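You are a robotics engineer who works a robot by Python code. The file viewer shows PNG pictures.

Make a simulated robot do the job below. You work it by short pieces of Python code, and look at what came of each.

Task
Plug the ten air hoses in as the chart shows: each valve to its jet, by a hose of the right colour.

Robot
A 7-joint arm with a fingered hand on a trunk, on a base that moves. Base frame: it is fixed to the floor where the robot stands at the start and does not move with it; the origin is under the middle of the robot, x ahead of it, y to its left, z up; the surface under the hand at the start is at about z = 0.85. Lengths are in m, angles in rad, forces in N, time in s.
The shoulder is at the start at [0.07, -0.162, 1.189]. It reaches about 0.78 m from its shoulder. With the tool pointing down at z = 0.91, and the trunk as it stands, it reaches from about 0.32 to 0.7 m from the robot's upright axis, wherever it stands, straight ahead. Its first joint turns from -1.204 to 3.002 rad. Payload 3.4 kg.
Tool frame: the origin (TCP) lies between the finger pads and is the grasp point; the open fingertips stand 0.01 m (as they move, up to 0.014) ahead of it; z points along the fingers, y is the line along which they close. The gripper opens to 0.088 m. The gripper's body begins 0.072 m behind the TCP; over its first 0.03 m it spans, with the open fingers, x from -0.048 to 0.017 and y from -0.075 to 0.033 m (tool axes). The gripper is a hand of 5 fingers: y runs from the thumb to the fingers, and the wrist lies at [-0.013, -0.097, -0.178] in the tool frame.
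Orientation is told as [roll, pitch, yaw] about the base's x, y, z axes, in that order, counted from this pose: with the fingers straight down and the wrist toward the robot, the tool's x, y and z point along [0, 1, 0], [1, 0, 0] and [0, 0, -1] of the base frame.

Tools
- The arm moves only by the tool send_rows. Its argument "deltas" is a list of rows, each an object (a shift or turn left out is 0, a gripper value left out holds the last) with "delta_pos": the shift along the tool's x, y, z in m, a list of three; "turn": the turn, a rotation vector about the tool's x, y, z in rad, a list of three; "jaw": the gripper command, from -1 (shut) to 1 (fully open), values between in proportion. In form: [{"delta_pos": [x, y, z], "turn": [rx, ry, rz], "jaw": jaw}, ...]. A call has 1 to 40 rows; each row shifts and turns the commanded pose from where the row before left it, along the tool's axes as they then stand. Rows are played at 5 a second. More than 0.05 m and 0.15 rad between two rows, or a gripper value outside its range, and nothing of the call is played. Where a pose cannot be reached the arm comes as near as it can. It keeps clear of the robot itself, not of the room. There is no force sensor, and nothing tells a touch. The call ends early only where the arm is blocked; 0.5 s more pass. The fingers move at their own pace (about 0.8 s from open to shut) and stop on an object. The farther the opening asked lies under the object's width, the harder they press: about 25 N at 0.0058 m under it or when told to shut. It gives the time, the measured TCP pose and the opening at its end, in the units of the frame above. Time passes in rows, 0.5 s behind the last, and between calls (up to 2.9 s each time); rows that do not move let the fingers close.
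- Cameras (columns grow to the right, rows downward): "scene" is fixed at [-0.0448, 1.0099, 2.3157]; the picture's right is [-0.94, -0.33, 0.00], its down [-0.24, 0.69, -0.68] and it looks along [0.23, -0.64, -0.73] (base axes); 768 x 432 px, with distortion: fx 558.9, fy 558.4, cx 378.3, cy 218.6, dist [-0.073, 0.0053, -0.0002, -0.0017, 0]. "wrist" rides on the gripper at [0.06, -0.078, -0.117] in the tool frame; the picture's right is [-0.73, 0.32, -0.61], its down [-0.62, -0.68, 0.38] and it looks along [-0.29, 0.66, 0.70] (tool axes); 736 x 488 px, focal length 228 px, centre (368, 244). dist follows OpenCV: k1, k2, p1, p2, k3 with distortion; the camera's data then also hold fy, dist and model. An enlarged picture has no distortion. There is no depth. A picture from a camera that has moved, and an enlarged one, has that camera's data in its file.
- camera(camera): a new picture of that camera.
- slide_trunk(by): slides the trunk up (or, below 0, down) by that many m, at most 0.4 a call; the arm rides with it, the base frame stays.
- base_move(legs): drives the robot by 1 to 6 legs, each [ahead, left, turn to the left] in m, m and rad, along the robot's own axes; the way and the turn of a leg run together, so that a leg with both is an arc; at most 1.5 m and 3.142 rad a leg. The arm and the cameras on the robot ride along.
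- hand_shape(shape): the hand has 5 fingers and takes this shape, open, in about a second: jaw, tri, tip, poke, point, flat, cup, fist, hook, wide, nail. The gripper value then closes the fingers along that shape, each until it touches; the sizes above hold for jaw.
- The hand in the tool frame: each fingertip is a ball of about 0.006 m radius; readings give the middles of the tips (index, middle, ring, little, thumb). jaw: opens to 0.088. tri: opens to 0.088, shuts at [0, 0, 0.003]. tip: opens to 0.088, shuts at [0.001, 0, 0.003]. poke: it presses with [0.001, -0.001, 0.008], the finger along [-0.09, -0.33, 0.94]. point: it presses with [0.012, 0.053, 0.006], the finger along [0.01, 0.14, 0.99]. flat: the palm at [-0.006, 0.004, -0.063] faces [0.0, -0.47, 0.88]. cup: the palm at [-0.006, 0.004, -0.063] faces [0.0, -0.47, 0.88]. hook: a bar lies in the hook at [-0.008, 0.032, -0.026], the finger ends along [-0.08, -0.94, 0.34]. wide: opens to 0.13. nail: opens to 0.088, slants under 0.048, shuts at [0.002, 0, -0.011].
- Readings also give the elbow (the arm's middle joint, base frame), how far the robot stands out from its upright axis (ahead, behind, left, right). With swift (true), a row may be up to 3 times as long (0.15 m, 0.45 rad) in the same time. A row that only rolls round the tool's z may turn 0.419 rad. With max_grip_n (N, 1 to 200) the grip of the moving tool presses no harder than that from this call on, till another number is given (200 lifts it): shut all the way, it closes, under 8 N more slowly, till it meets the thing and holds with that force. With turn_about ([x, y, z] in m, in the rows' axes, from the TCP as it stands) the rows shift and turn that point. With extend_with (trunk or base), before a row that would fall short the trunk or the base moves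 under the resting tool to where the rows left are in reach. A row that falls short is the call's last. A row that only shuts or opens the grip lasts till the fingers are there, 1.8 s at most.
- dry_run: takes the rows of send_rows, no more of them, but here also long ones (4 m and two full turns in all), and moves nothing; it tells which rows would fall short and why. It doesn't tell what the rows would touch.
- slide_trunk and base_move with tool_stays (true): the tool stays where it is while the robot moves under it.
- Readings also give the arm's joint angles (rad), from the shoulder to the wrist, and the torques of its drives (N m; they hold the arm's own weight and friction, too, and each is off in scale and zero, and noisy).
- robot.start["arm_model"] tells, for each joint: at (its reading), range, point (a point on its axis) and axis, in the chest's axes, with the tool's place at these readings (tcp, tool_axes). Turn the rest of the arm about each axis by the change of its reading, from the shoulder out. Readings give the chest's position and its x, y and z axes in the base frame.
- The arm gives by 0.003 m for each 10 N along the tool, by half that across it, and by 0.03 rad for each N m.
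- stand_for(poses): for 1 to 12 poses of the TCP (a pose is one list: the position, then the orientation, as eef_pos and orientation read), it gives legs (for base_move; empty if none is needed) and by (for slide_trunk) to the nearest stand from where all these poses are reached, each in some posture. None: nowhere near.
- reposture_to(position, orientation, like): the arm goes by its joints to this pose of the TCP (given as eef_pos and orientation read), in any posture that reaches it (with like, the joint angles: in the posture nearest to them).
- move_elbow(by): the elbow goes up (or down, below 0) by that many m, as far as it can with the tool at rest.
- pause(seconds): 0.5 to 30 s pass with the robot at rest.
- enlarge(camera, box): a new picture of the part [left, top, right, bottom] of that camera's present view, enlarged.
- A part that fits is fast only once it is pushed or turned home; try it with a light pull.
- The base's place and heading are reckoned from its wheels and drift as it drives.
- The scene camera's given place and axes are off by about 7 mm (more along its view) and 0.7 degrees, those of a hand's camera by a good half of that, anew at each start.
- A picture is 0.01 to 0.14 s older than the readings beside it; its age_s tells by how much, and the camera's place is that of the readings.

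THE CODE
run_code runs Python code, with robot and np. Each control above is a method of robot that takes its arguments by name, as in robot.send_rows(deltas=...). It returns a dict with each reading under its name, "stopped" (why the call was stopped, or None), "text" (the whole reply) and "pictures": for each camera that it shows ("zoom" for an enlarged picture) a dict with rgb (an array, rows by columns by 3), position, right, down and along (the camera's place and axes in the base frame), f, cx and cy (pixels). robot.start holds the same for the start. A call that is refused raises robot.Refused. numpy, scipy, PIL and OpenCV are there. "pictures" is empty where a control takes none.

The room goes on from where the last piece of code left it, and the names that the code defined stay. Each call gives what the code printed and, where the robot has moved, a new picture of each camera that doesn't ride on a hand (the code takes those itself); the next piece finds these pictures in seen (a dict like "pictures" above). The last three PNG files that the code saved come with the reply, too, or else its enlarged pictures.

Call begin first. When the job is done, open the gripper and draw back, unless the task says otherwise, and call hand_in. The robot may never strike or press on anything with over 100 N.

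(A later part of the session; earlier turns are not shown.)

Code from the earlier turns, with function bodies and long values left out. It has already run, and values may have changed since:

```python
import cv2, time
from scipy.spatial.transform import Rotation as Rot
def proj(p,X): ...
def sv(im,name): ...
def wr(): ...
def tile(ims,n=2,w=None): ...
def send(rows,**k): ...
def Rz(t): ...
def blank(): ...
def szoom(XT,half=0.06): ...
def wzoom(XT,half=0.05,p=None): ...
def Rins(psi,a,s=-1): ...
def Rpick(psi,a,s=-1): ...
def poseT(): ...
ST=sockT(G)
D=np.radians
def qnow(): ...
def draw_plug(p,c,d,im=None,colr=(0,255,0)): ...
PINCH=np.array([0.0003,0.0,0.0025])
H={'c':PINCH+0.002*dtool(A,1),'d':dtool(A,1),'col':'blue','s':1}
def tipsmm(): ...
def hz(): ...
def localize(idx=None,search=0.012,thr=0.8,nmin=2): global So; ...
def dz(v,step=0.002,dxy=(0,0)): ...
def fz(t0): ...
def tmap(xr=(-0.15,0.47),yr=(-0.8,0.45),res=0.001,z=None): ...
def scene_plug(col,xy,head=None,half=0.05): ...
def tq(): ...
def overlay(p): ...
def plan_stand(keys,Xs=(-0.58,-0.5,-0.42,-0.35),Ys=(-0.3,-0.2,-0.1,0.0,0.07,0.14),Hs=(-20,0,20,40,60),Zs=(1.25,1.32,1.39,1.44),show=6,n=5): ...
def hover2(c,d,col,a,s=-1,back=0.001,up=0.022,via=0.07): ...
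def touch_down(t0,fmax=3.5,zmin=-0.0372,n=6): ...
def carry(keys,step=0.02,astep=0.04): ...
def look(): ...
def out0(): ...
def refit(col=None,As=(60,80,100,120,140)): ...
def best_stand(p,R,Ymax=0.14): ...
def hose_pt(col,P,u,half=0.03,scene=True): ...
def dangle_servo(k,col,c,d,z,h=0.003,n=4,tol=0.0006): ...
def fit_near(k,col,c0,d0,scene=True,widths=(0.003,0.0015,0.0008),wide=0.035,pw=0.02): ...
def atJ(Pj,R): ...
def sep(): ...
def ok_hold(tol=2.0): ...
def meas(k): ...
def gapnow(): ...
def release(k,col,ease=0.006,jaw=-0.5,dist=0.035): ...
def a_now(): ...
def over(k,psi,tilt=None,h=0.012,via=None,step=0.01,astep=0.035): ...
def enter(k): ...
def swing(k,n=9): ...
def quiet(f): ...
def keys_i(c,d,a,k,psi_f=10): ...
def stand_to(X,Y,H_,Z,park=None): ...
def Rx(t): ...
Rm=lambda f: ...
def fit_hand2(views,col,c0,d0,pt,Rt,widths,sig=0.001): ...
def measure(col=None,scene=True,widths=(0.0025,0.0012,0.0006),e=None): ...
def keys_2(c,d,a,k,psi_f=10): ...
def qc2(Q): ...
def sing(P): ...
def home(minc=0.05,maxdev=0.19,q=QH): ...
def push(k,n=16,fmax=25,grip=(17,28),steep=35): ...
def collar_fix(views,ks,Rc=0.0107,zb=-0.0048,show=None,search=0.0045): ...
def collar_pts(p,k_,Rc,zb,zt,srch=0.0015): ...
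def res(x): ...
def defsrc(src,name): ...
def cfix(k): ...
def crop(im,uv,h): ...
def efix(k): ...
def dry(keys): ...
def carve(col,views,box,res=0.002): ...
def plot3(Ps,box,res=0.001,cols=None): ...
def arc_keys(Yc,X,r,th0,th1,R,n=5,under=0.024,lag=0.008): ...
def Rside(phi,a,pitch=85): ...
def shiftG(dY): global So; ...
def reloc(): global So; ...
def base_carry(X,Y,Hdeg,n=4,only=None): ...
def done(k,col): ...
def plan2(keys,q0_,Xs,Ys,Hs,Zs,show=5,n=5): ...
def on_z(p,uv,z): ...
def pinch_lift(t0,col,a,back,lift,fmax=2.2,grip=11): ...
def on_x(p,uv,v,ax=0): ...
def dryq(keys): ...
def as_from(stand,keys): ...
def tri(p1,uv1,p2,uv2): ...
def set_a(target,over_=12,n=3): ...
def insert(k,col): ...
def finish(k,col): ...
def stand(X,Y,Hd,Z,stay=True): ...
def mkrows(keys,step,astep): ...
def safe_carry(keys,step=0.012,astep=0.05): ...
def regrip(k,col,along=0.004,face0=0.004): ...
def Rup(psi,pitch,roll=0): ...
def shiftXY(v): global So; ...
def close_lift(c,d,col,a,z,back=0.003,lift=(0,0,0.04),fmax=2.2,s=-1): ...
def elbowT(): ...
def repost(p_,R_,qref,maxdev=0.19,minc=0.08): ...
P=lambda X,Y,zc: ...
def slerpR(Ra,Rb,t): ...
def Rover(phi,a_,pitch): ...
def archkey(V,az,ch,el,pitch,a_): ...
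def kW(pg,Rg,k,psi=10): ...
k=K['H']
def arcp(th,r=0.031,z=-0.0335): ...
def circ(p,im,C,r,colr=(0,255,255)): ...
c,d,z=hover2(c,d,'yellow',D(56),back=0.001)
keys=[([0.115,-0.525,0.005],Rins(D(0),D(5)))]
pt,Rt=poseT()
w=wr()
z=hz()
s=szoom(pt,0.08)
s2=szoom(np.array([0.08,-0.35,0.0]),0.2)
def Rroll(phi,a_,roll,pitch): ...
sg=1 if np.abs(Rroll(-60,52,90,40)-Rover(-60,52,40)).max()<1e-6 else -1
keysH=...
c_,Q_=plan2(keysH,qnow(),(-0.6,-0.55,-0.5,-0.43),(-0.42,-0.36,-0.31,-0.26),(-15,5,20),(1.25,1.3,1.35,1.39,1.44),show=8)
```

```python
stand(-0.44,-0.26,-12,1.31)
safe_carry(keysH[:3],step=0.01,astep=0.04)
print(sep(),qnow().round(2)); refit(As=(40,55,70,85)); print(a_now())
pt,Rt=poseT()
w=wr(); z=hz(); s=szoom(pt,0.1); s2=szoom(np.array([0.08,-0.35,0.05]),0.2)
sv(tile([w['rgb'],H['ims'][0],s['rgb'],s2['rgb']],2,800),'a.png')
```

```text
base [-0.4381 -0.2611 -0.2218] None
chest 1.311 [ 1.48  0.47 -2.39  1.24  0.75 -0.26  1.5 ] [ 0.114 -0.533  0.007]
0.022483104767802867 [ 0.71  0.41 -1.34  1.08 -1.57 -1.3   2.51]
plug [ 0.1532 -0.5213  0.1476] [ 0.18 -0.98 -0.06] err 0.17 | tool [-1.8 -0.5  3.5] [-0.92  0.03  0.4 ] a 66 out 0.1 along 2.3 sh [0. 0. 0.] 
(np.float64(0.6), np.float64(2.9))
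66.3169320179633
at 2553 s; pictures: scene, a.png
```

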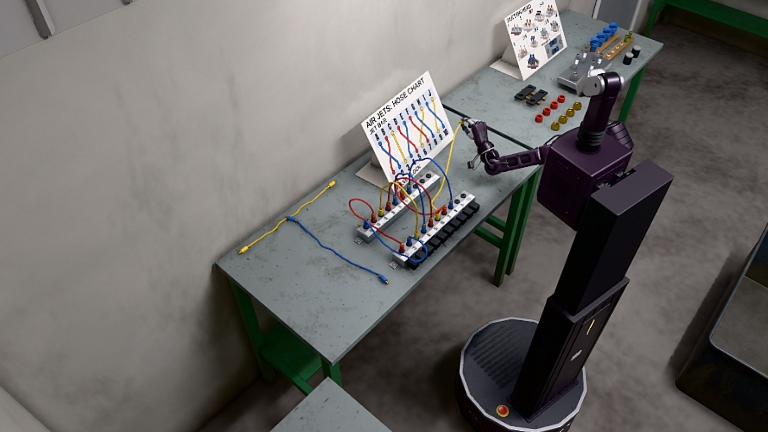

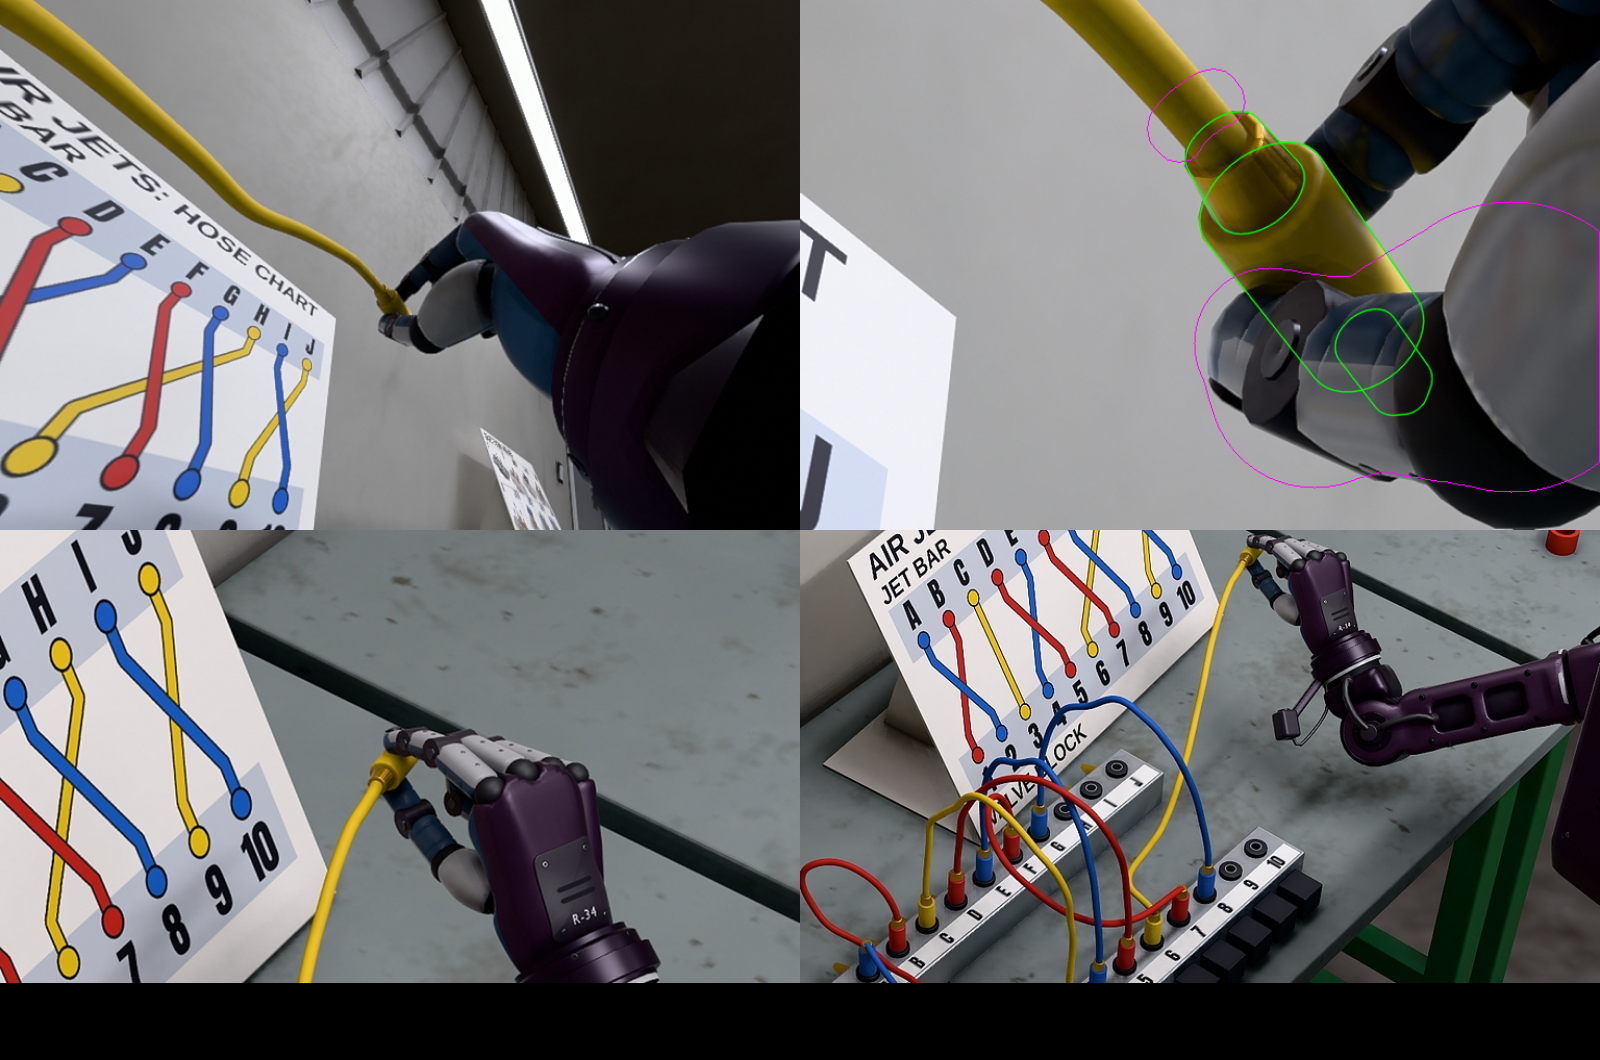

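```python
send([{'jaw':-1}],max_grip_n=11)
safe_carry([([0.15,-0.525,0.15],Rover(-88,52,85))],step=0.008,astep=0.04)
look(); print(out0(),a_now(),qnow().round(2))
pt,Rt=poseT()
w=wr(); s=szoom(pt,0.1); s2=szoom(np.array([0.08,-0.35,0.05]),0.2)
sv(tile([w['rgb'],H['ims'][0],s['rgb'],s2['rgb']],2,800),'a.png')
```

```text
plug [ 0.1507 -0.5293  0.1462] [-0.04 -1.   -0.06] err 0.19 | tool [-1.6 -0.7  4.6] [-0.83  0.02  0.55] a 56 out 0.7 along 2.8 sh [0. 0. 0.] 
(np.float64(1.2), np.float64(3.7)) 56.34846965240062 [ 0.56  0.14 -0.88  0.92 -1.78 -1.34  2.22]
at 2556 s; pictures: scene, a.png
```

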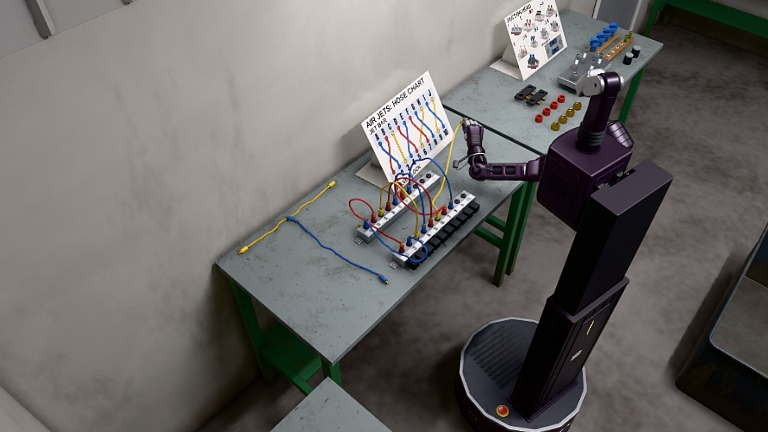

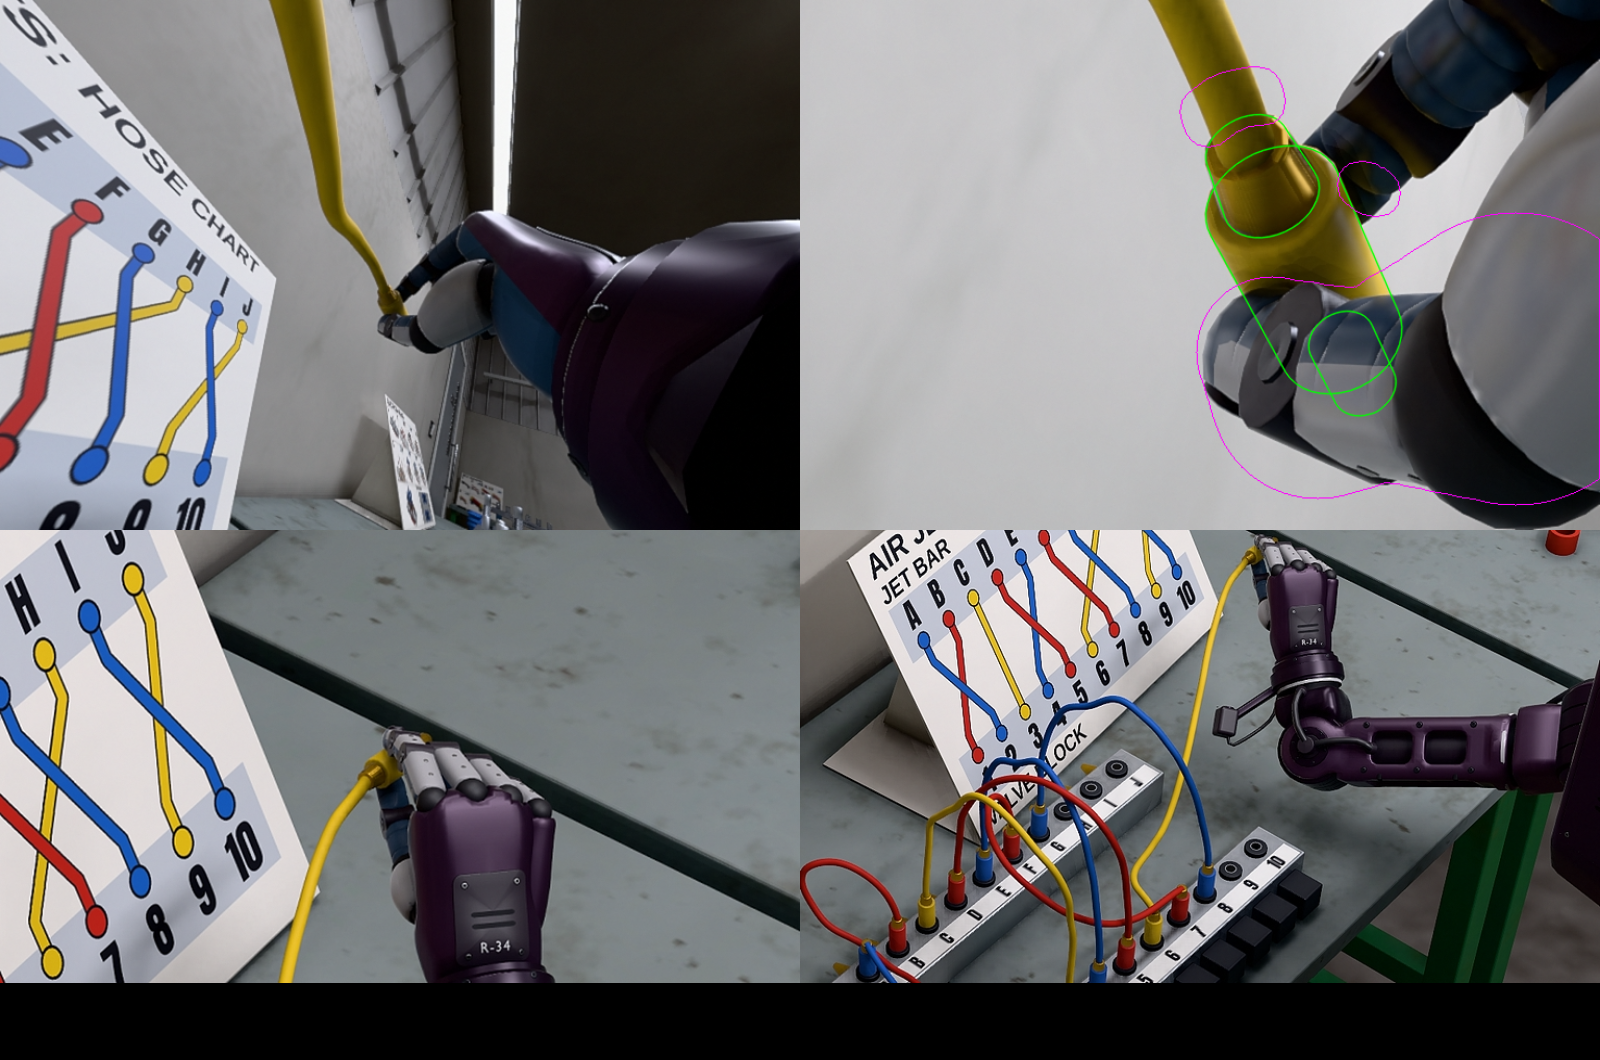

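```python
send([{'jaw':-1}],max_grip_n=17)
safe_carry([([0.16,-0.48,0.15],Rover(-74,54,50))],step=0.008,astep=0.04)
look(); print(out0(),a_now(),qnow().round(2))
safe_carry([([0.17,-0.41,0.13],Rover(-62,54,25))],step=0.008,astep=0.04)
look(); print(out0(),a_now(),qnow().round(2))
pt,Rt=poseT()
w=wr(); s=szoom(pt,0.1); s2=szoom(np.array([0.08,-0.3,0.05]),0.2)
sv(tile([w['rgb'],H['ims'][0],s['rgb'],s2['rgb']],2,800),'a.png')
```

```text
plug [ 0.1631 -0.481   0.144 ] [ 0.14 -0.79 -0.6 ] err 0.12 | tool [-0.8 -1.   3.4] [-0.86  0.05  0.51] a 59 out 0.2 along 1.3 sh [0. 0. 0.] 
(np.float64(1.1), np.float64(2.7)) 58.96174300654583 [ 0.45  0.15 -0.73  1.38 -1.33 -1.02  2.15]
plug [ 0.1708 -0.4052  0.1256] [-0.02 -0.55 -0.83] err 0.14 | tool [-1.6 -1.4  2.5] [-0.94  0.08  0.33] a 70 out -0.7 along 1.7 sh [0. 0. 0.] 
(np.float64(0.9), np.float64(3.4)) 70.37216766551693 [ 0.43  0.07 -0.65  1.5  -0.84 -0.89  1.97]
at 2566 s; pictures: scene, a.png
```

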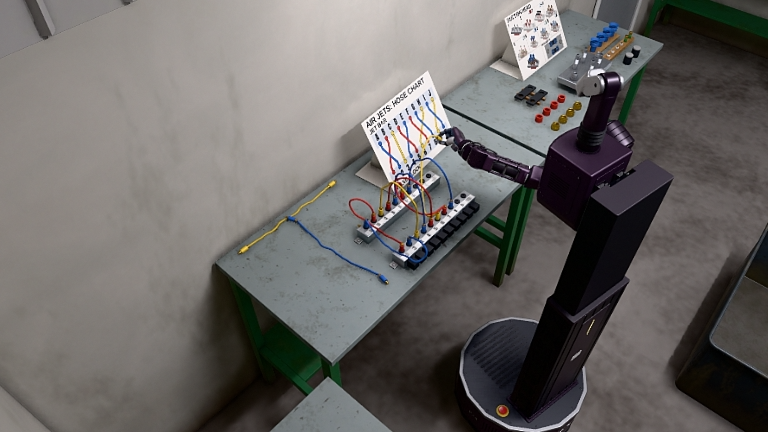

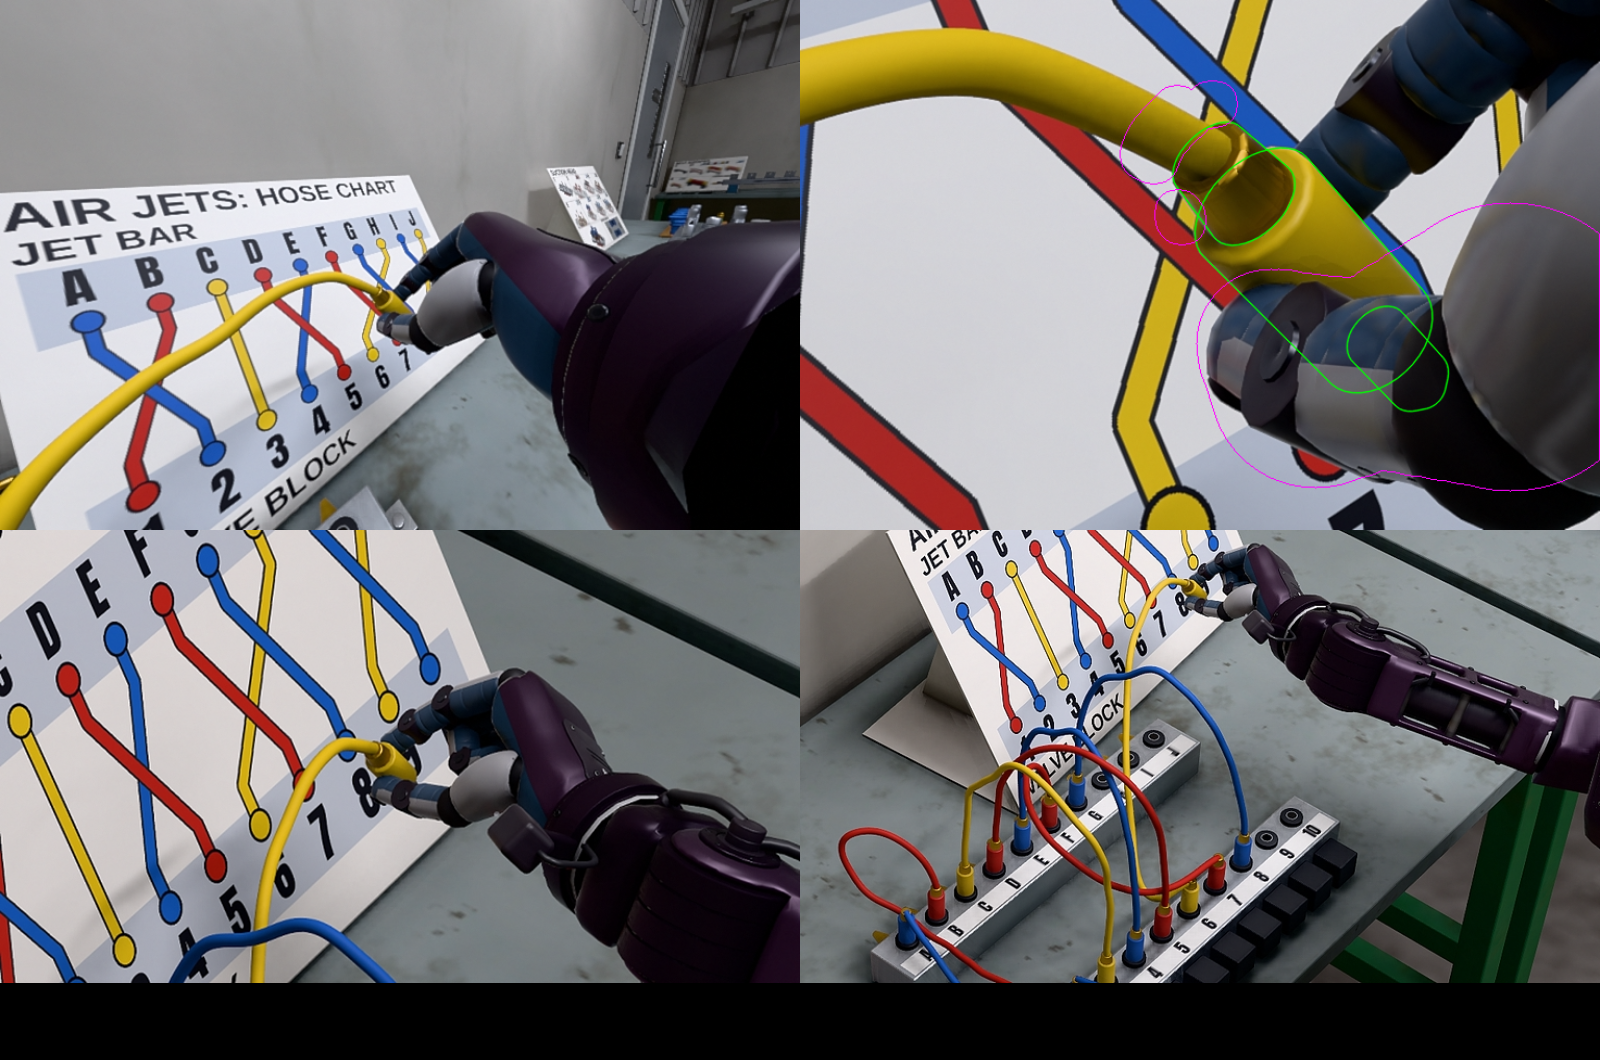

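```python
send([{'jaw':-1}],max_grip_n=13)
safe_carry([([0.175,-0.40,0.12],Rover(-85,54,22))],step=0.008,astep=0.04)
look(); print(out0(),a_now(),qnow().round(2))
pt,Rt=poseT()
w=wr(); s=szoom(pt,0.1); s2=szoom(np.array([0.08,-0.3,0.05]),0.2)
sv(tile([w['rgb'],H['ims'][0],s['rgb'],s2['rgb']],2,800),'a.png')
```

```text
plug [ 0.1743 -0.4012  0.1089] [-0.33 -0.38 -0.86] err 0.15 | tool [-7.8 -1.5  7.1] [-0.97 -0.    0.26] a 75 out 2.3 along 9.0 sh [0. 0. 0.] 
(np.float64(4.1), np.float64(10.6)) 74.9056277016703 [ 0.6  -0.1  -0.84  1.18 -0.96 -1.38  2.3 ]
at 2574 s; pictures: scene, a.png
```

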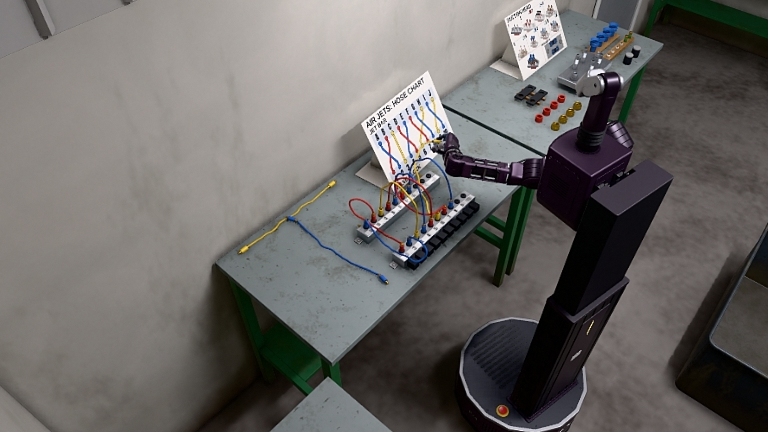

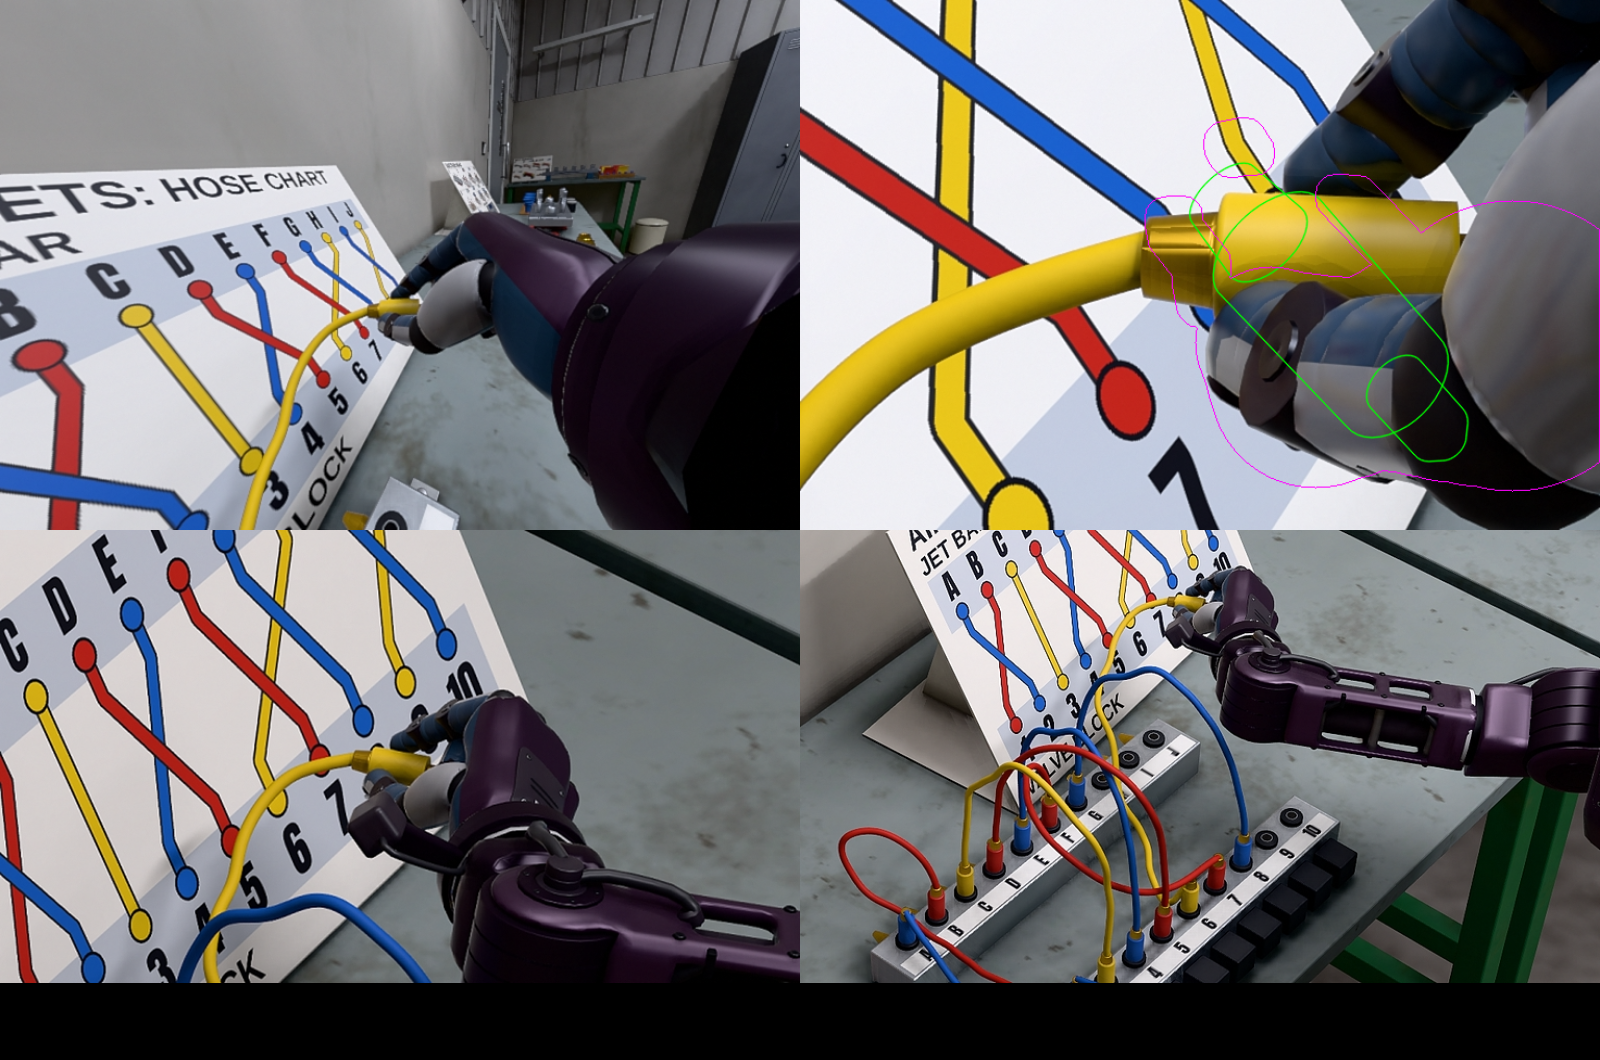

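```python
safe_carry([([0.165,-0.46,0.14],Rover(-70,54,50)),([0.15,-0.52,0.15],Rover(-70,52,85)),([0.15,-0.527,0.15],Rover(-88,52,85))],step=0.008,astep=0.04)
print(sep()); refit(As=(45,60,75,90,110)); print(out0(),a_now(),qnow().round(2))
pt,Rt=poseT()
w=wr(); s=szoom(pt,0.1); s2=szoom(np.array([0.08,-0.35,0.05]),0.2)
sv(tile([w['rgb'],H['ims'][0],s['rgb'],s2['rgb']],2,800),'a.png')
```

```text
0.006586349520030044
plug [ 0.1437 -0.5338  0.1474] [ 0.7  -0.71 -0.04] err 0.12 | tool [-10.4  -1.6  -1.6] [-0.16  0.02  0.99] a 9 out -11.2 along -2.3 sh [0. 0. 0.] 
(np.float64(-11.9), np.float64(0.1))
(np.float64(-11.9), np.float64(0.1)) 9.401169309556632 [ 0.57  0.13 -0.86  0.9  -1.8  -1.32  2.23]
at 2583 s; pictures: scene, a.png
```

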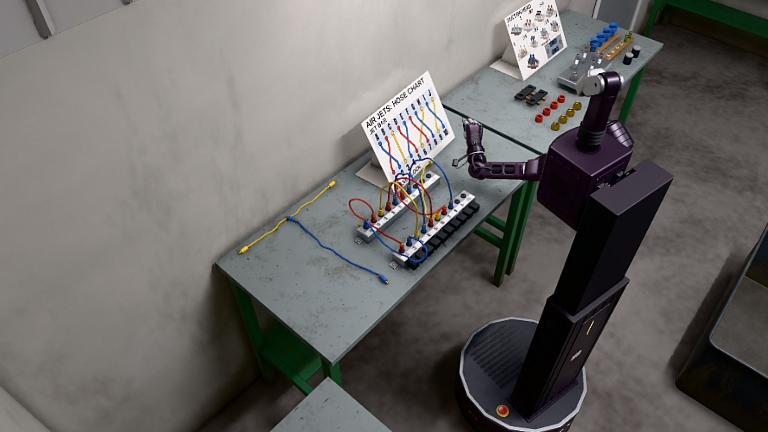

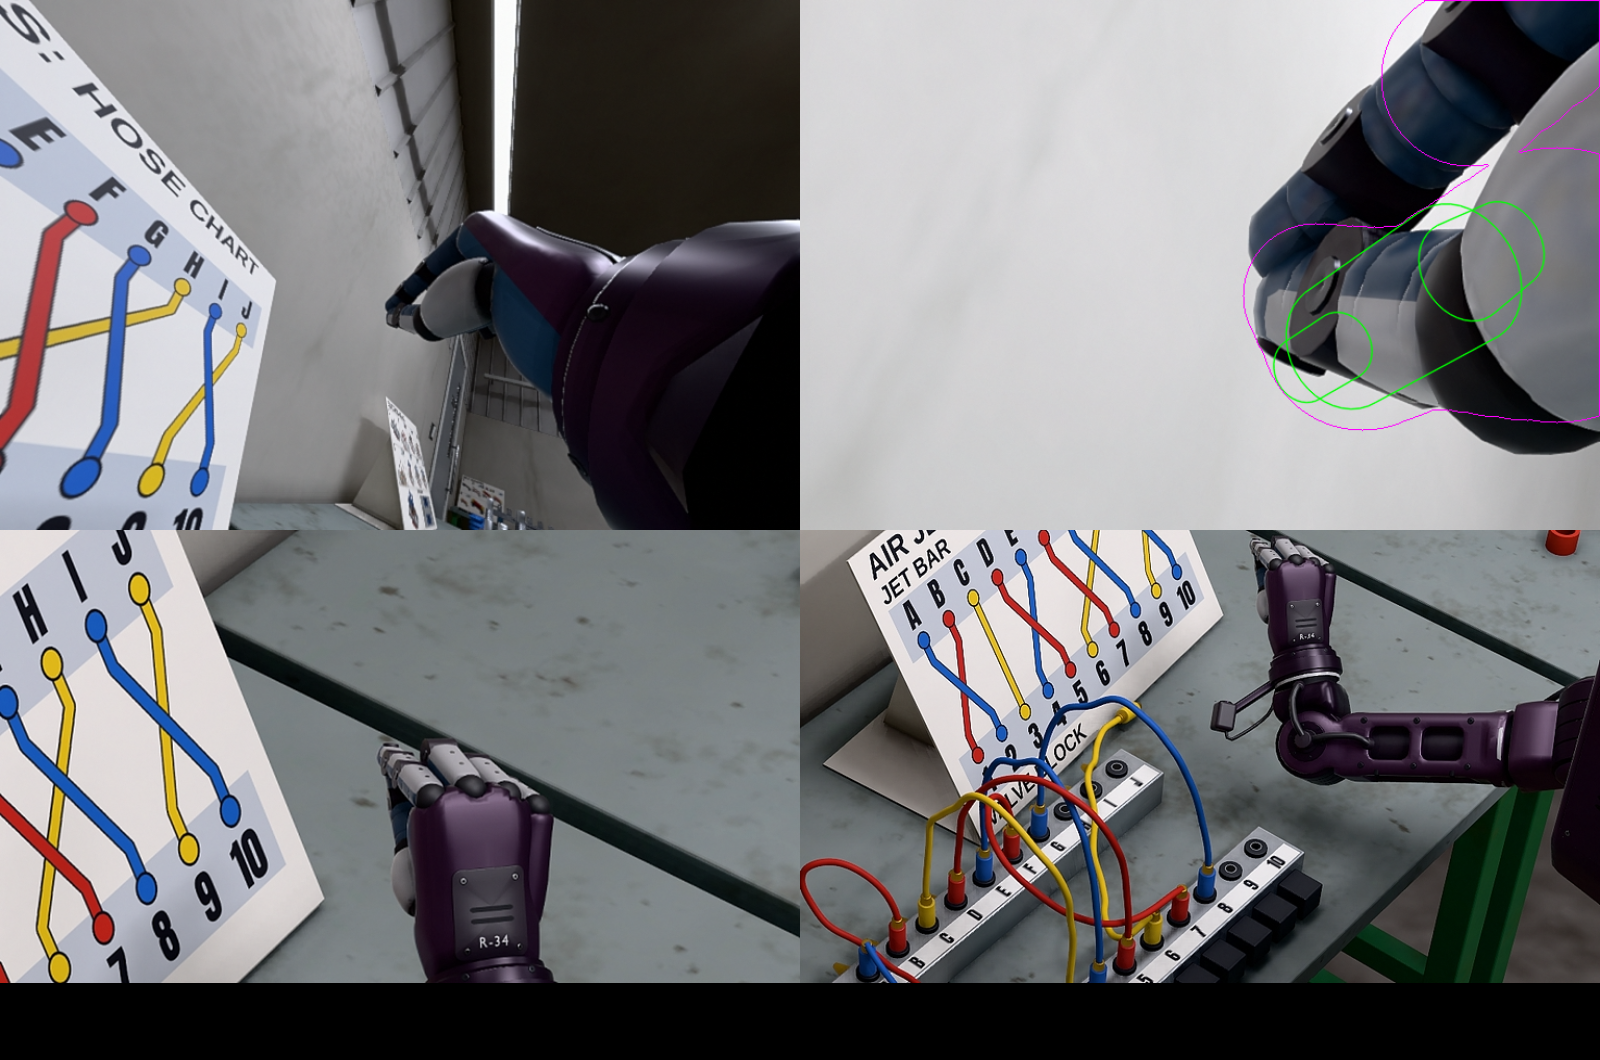

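```python
safe_carry([([0.13,-0.53,0.15],Rroll(-70,52,45,90)),([0.11,-0.53,0.10],Rins(D(0),D(20)))],step=0.015,astep=0.06)
print(qnow().round(2))
m=tmap(xr=(-0.05,0.30),yr=(-0.60,-0.10),res=0.0006)
w=wr(); s=szoom(np.array([0.18,-0.36,-0.02]),0.09)
sv(m,'m.png'); sv(tile([w['rgb'],s['rgb']],2,800),'a.png')
```

```text
[ 0.94  0.72 -1.04  1.39  1.19 -0.84  0.41]
at 2591 s; pictures: scene, m.png, a.png
```

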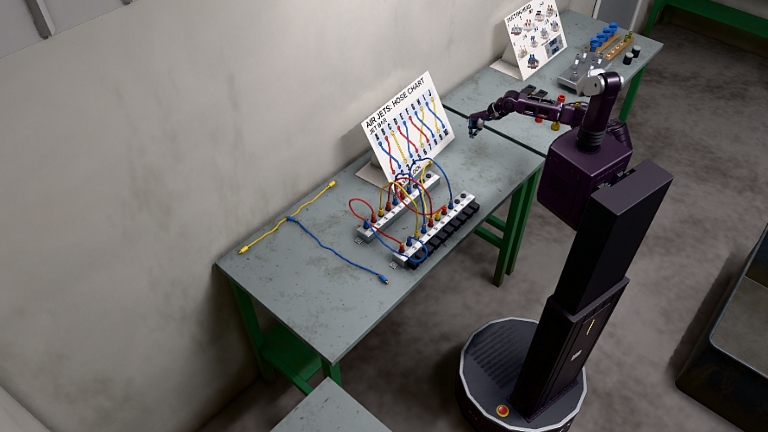

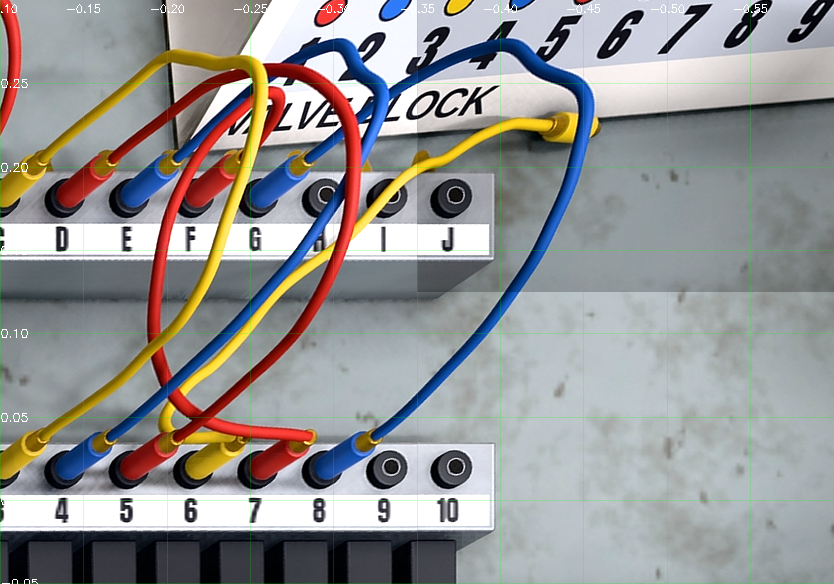

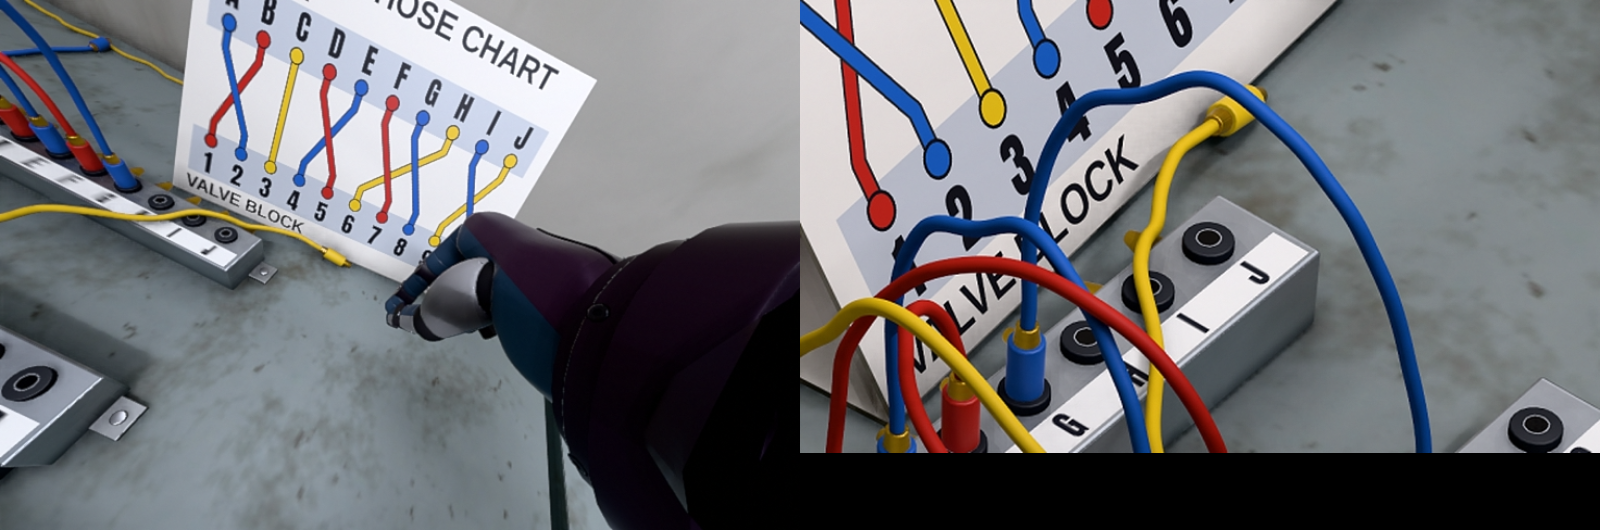

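```python
defsrc('''
def carve(vs,col,box,res=0.001):
    "centre line of a hose seen in several views: best voxel for each Y slice (or X slice if the box is longer in X)"
    g=np.stack(np.meshgrid(*[np.arange(lo,hi,res) for lo,hi in box],indexing='ij'),-1); P_=g.reshape(-1,3); sc=None
    for v in vs:
        b,w=classes(v['rgb'],col); m=(np.maximum(b,w)>0.5).astype(np.uint8); dt=cv2.distanceTransform(m,cv2.DIST_L2,3)
        uv=np.asarray(proj(v,P_)); u=np.clip(uv[:,0].round().astype(int),0,m.shape[1]-1); r=np.clip(uv[:,1].round().astype(int),0,m.shape[0]-1)
        depth=(P_-v['position'])@v['along']; s=dt[r,u]*depth/v['f']; s[(uv[:,0]<0)|(uv[:,0]>=m.shape[1])|(uv[:,1]<0)|(uv[:,1]>=m.shape[0])]=0
        sc=s if sc is None else np.minimum(sc,s)
    sc=sc.reshape(g.shape[:3]); ax=1 if box[1][1]-box[1][0]>=box[0][1]-box[0][0] else 0; out=[]
    for j in range(0,g.shape[ax],5):
        s=np.take(sc,j,ax); G_=np.take(g,j,ax); w=np.maximum(s-0.7*s.max(),0)
        if s.max()>0.001: out.append(np.r_[(G_*w[...,None]).sum((0,1))/w.sum(),s.max()])
    return np.array(out)
''','carve')
safe_carry([([0.17,-0.41,0.06],Rins(D(10),D(10)))],step=0.015,astep=0.06)
send([{'jaw':-0.55}],max_grip_n=11)
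p=localize(search=0.015)
ctr=np.array([0.2,-0.385,-0.025]); vw=wzoom(ctr,0.06); vs_=szoom(ctr,0.06)
L=carve([vw,vs_],'yellow',((0.15,0.24),(-0.44,-0.31),(-0.046,0.02))); print(L.round(4))
ims=[]
for v in (vw,vs_):
    im=v['rgb'].copy()
    for x in L: cv2.circle(im,tuple(np.ravel(proj(v,x[:3])).round().astype(int)),2,(255,0,255),-1)
    ims.append(im)
sv(tile(ims+[wr()['rgb']],2,800),'a.png')
```

```text
localized ['H', 'J'] res 0.01 shift [ 1.  -2.8  0.7] turn [-0.4  0.2  3.1]
[[ 0.2334 -0.44   -0.0432  0.0022]
 [ 0.2278 -0.435  -0.0377  0.004 ]
 [ 0.2233 -0.43   -0.0318  0.0045]
 [ 0.2194 -0.425  -0.0293  0.0049]
 [ 0.2151 -0.42   -0.0231  0.0044]
 [ 0.2181 -0.415  -0.0269  0.0031]
 [ 0.2186 -0.41   -0.0274  0.0031]
 [ 0.2158 -0.405  -0.0228  0.0031]
 [ 0.2134 -0.4    -0.0188  0.0031]
 [ 0.2074 -0.395  -0.0094  0.0028]
 [ 0.2049 -0.39   -0.0058  0.0029]
 [ 0.2035 -0.385  -0.0049  0.003 ]
 [ 0.2005 -0.38   -0.0023  0.0029]
 [ 0.204  -0.375  -0.0108  0.0029]
 [ 0.2043 -0.37   -0.0139  0.003 ]
 [ 0.2015 -0.365  -0.0125  0.003 ]
 [ 0.1984 -0.36   -0.0117  0.0029]
 [ 0.1952 -0.355  -0.0113  0.0029]
 [ 0.1918 -0.35   -0.011   0.0029]
 [ 0.1927 -0.345  -0.0168  0.0029]
 [ 0.1915 -0.34   -0.0225  0.0042]
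 [ 0.1878 -0.335  -0.0162  0.0037]
 [ 0.1825 -0.33   -0.0073  0.0033]
 [ 0.1789 -0.325  -0.0026  0.0032]
 [ 0.1754 -0.32    0.0006  0.0032]
 [ 0.172  -0.315   0.0066  0.004 ]]
at 2595 s; pictures: scene, a.png
```

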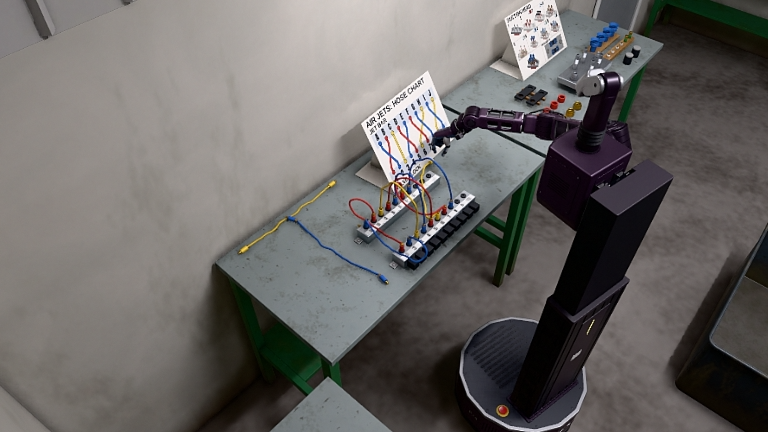

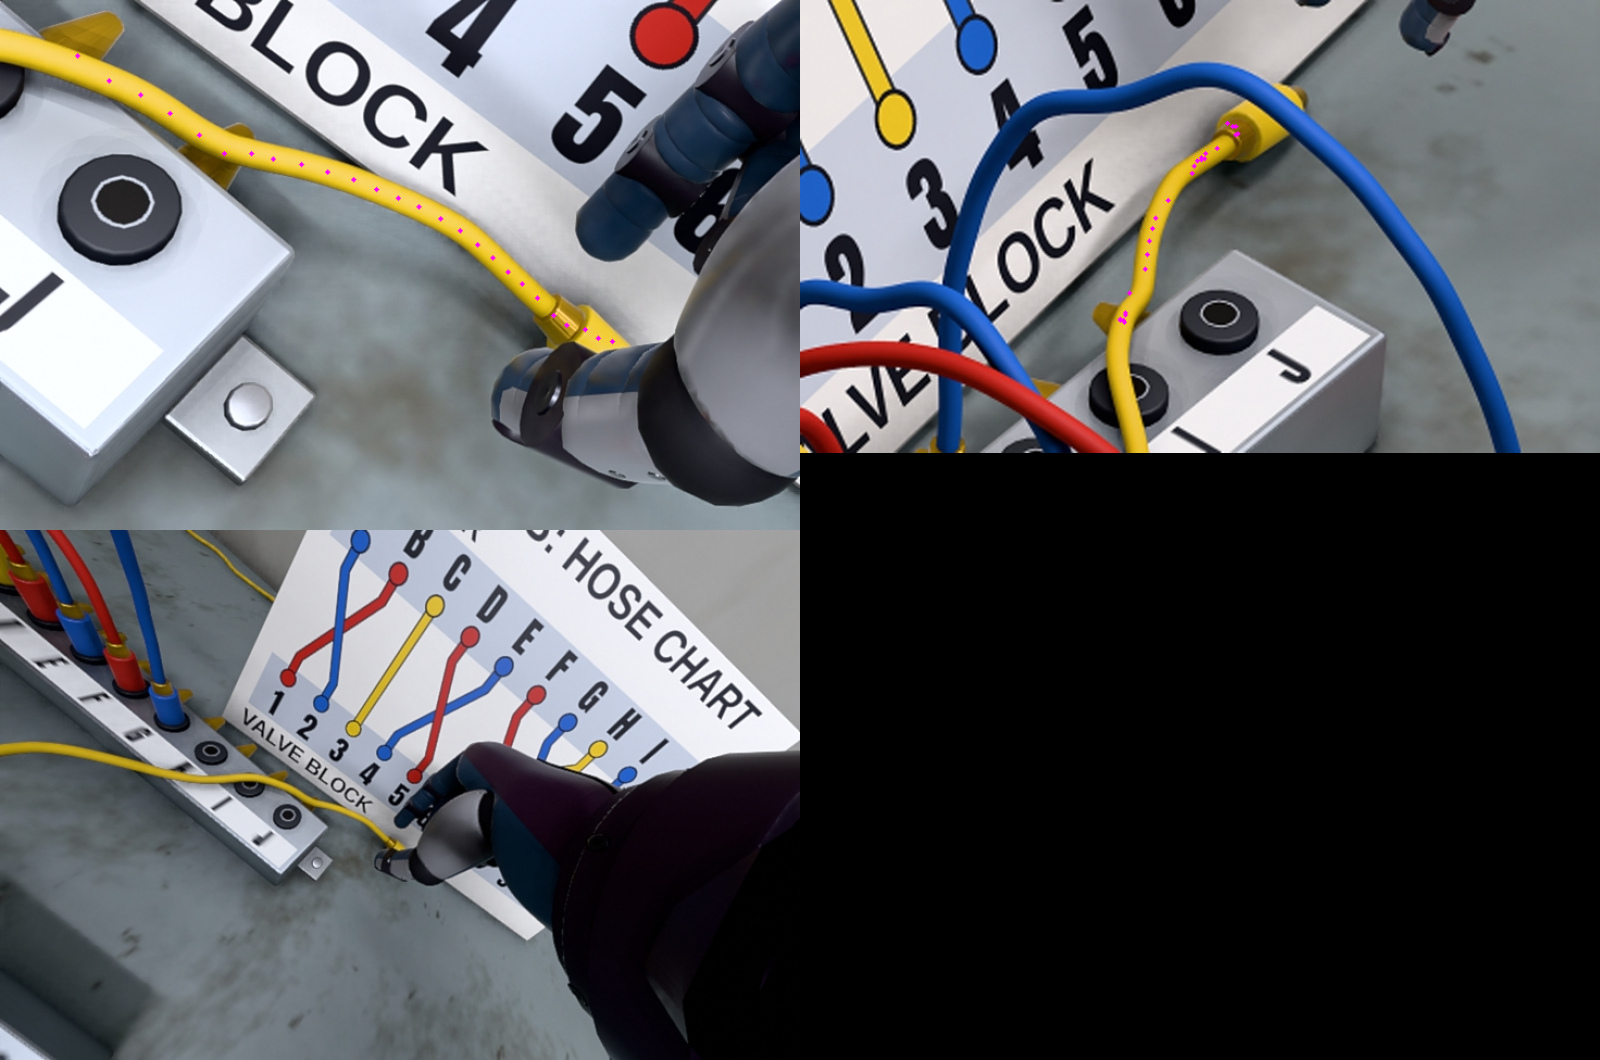

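```python
Rg=Rup(8,15)
safe_carry([([0.195,-0.368,0.025],Rg)],step=0.012,astep=0.05)
print(tipsmm(),qnow().round(2))
vw2=wzoom(ctr,0.05)
L=carve([vw,vw2,vs_],'yellow',((0.15,0.24),(-0.40,-0.33),(-0.046,0.02))); print(L.round(4))
ims=[]
for v in (vw,vw2):
    im=v['rgb'].copy()
    for x in L: cv2.circle(im,tuple(np.ravel(proj(v,x[:3])).round().astype(int)),2,(255,0,255),-1)
    ims.append(im)
sv(tile(ims+[wr()['rgb'],szoom(ctr+[0,0,0.04],0.08)['rgb']],2,800),'a.png')
```

```text
[[0.2, 16.7, 2.7], [-6.8, -2.6, -39.8], [-0.1, -17.2, 2.8]] [ 0.91  0.18 -1.2   1.03  0.33 -0.63  0.74]
[[ 0.18   -0.3323 -0.0038  0.0024]
 [ 0.185  -0.337  -0.0098  0.0029]
 [ 0.19   -0.345  -0.0122  0.0029]
 [ 0.195  -0.3484 -0.0159  0.0031]
 [ 0.2    -0.3592 -0.0156  0.0028]
 [ 0.205  -0.3698 -0.0157  0.0028]
 [ 0.21   -0.3747 -0.0215  0.0019]]
at 2597 s; pictures: scene, a.png
```

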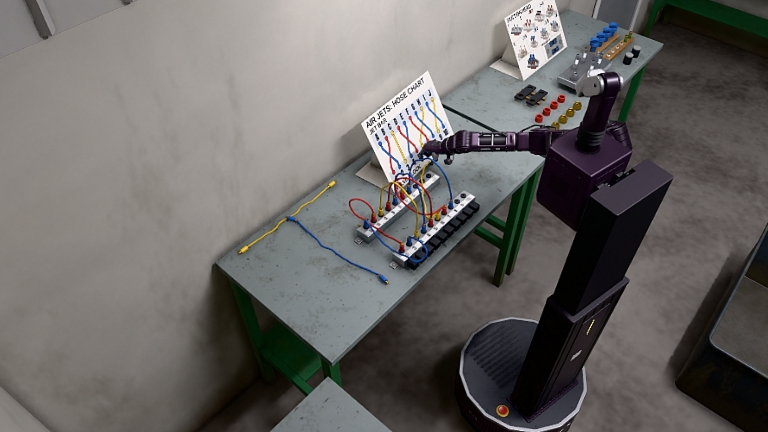

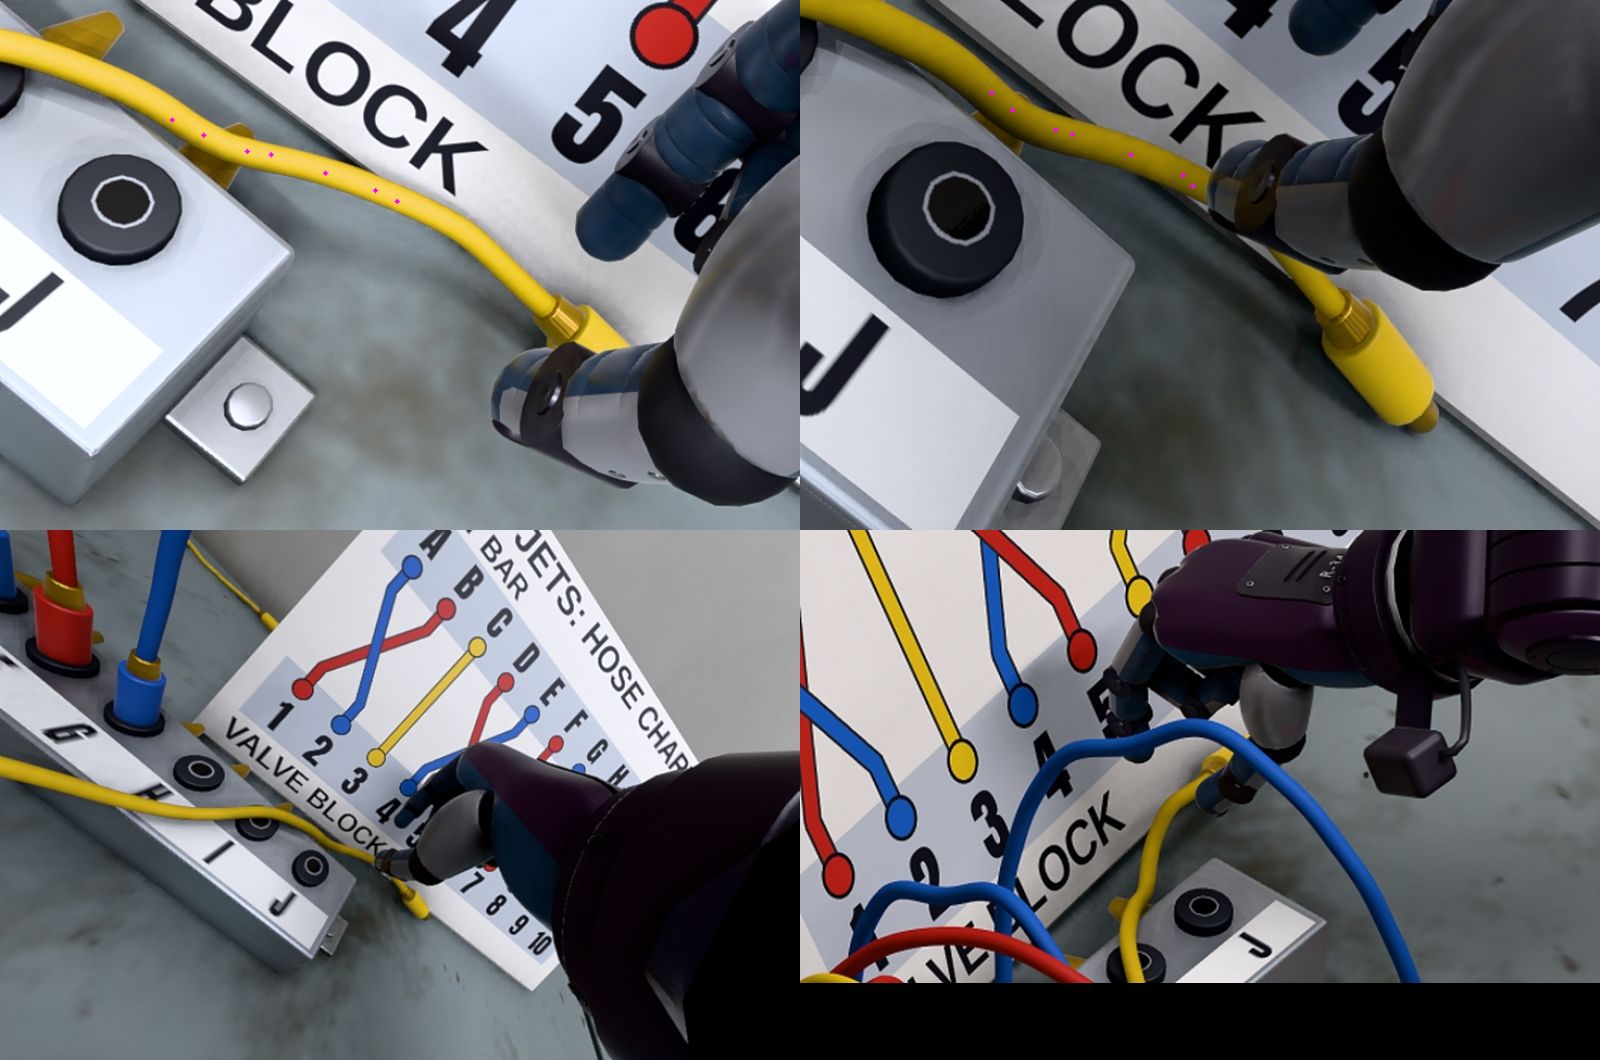

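```python
send([{'jaw':-0.62}],max_grip_n=11); t0=tq()
pg=np.array([0.2065,-0.376,-0.0205])-Rg@PINCH
safe_carry([(pg+[-0.003,0,0.02],Rg),(pg,Rg)],step=0.005)
print('fz %.1f'%fz(t0),poseT()[0]); z1=hz()
send([{'jaw':-1},{}],max_grip_n=11); print(tipsmm()); z2=hz()
sv(tile([z1['rgb'],z2['rgb']],2,700),'a.png')
```

```text
fz 1.0 [ 0.2063 -0.3773 -0.0188]
[[1.1, 5.5, 4.3], [-7.1, -3.3, -42.6], [1.5, -5.9, 3.7]]
at 2601 s; pictures: scene, a.png
```

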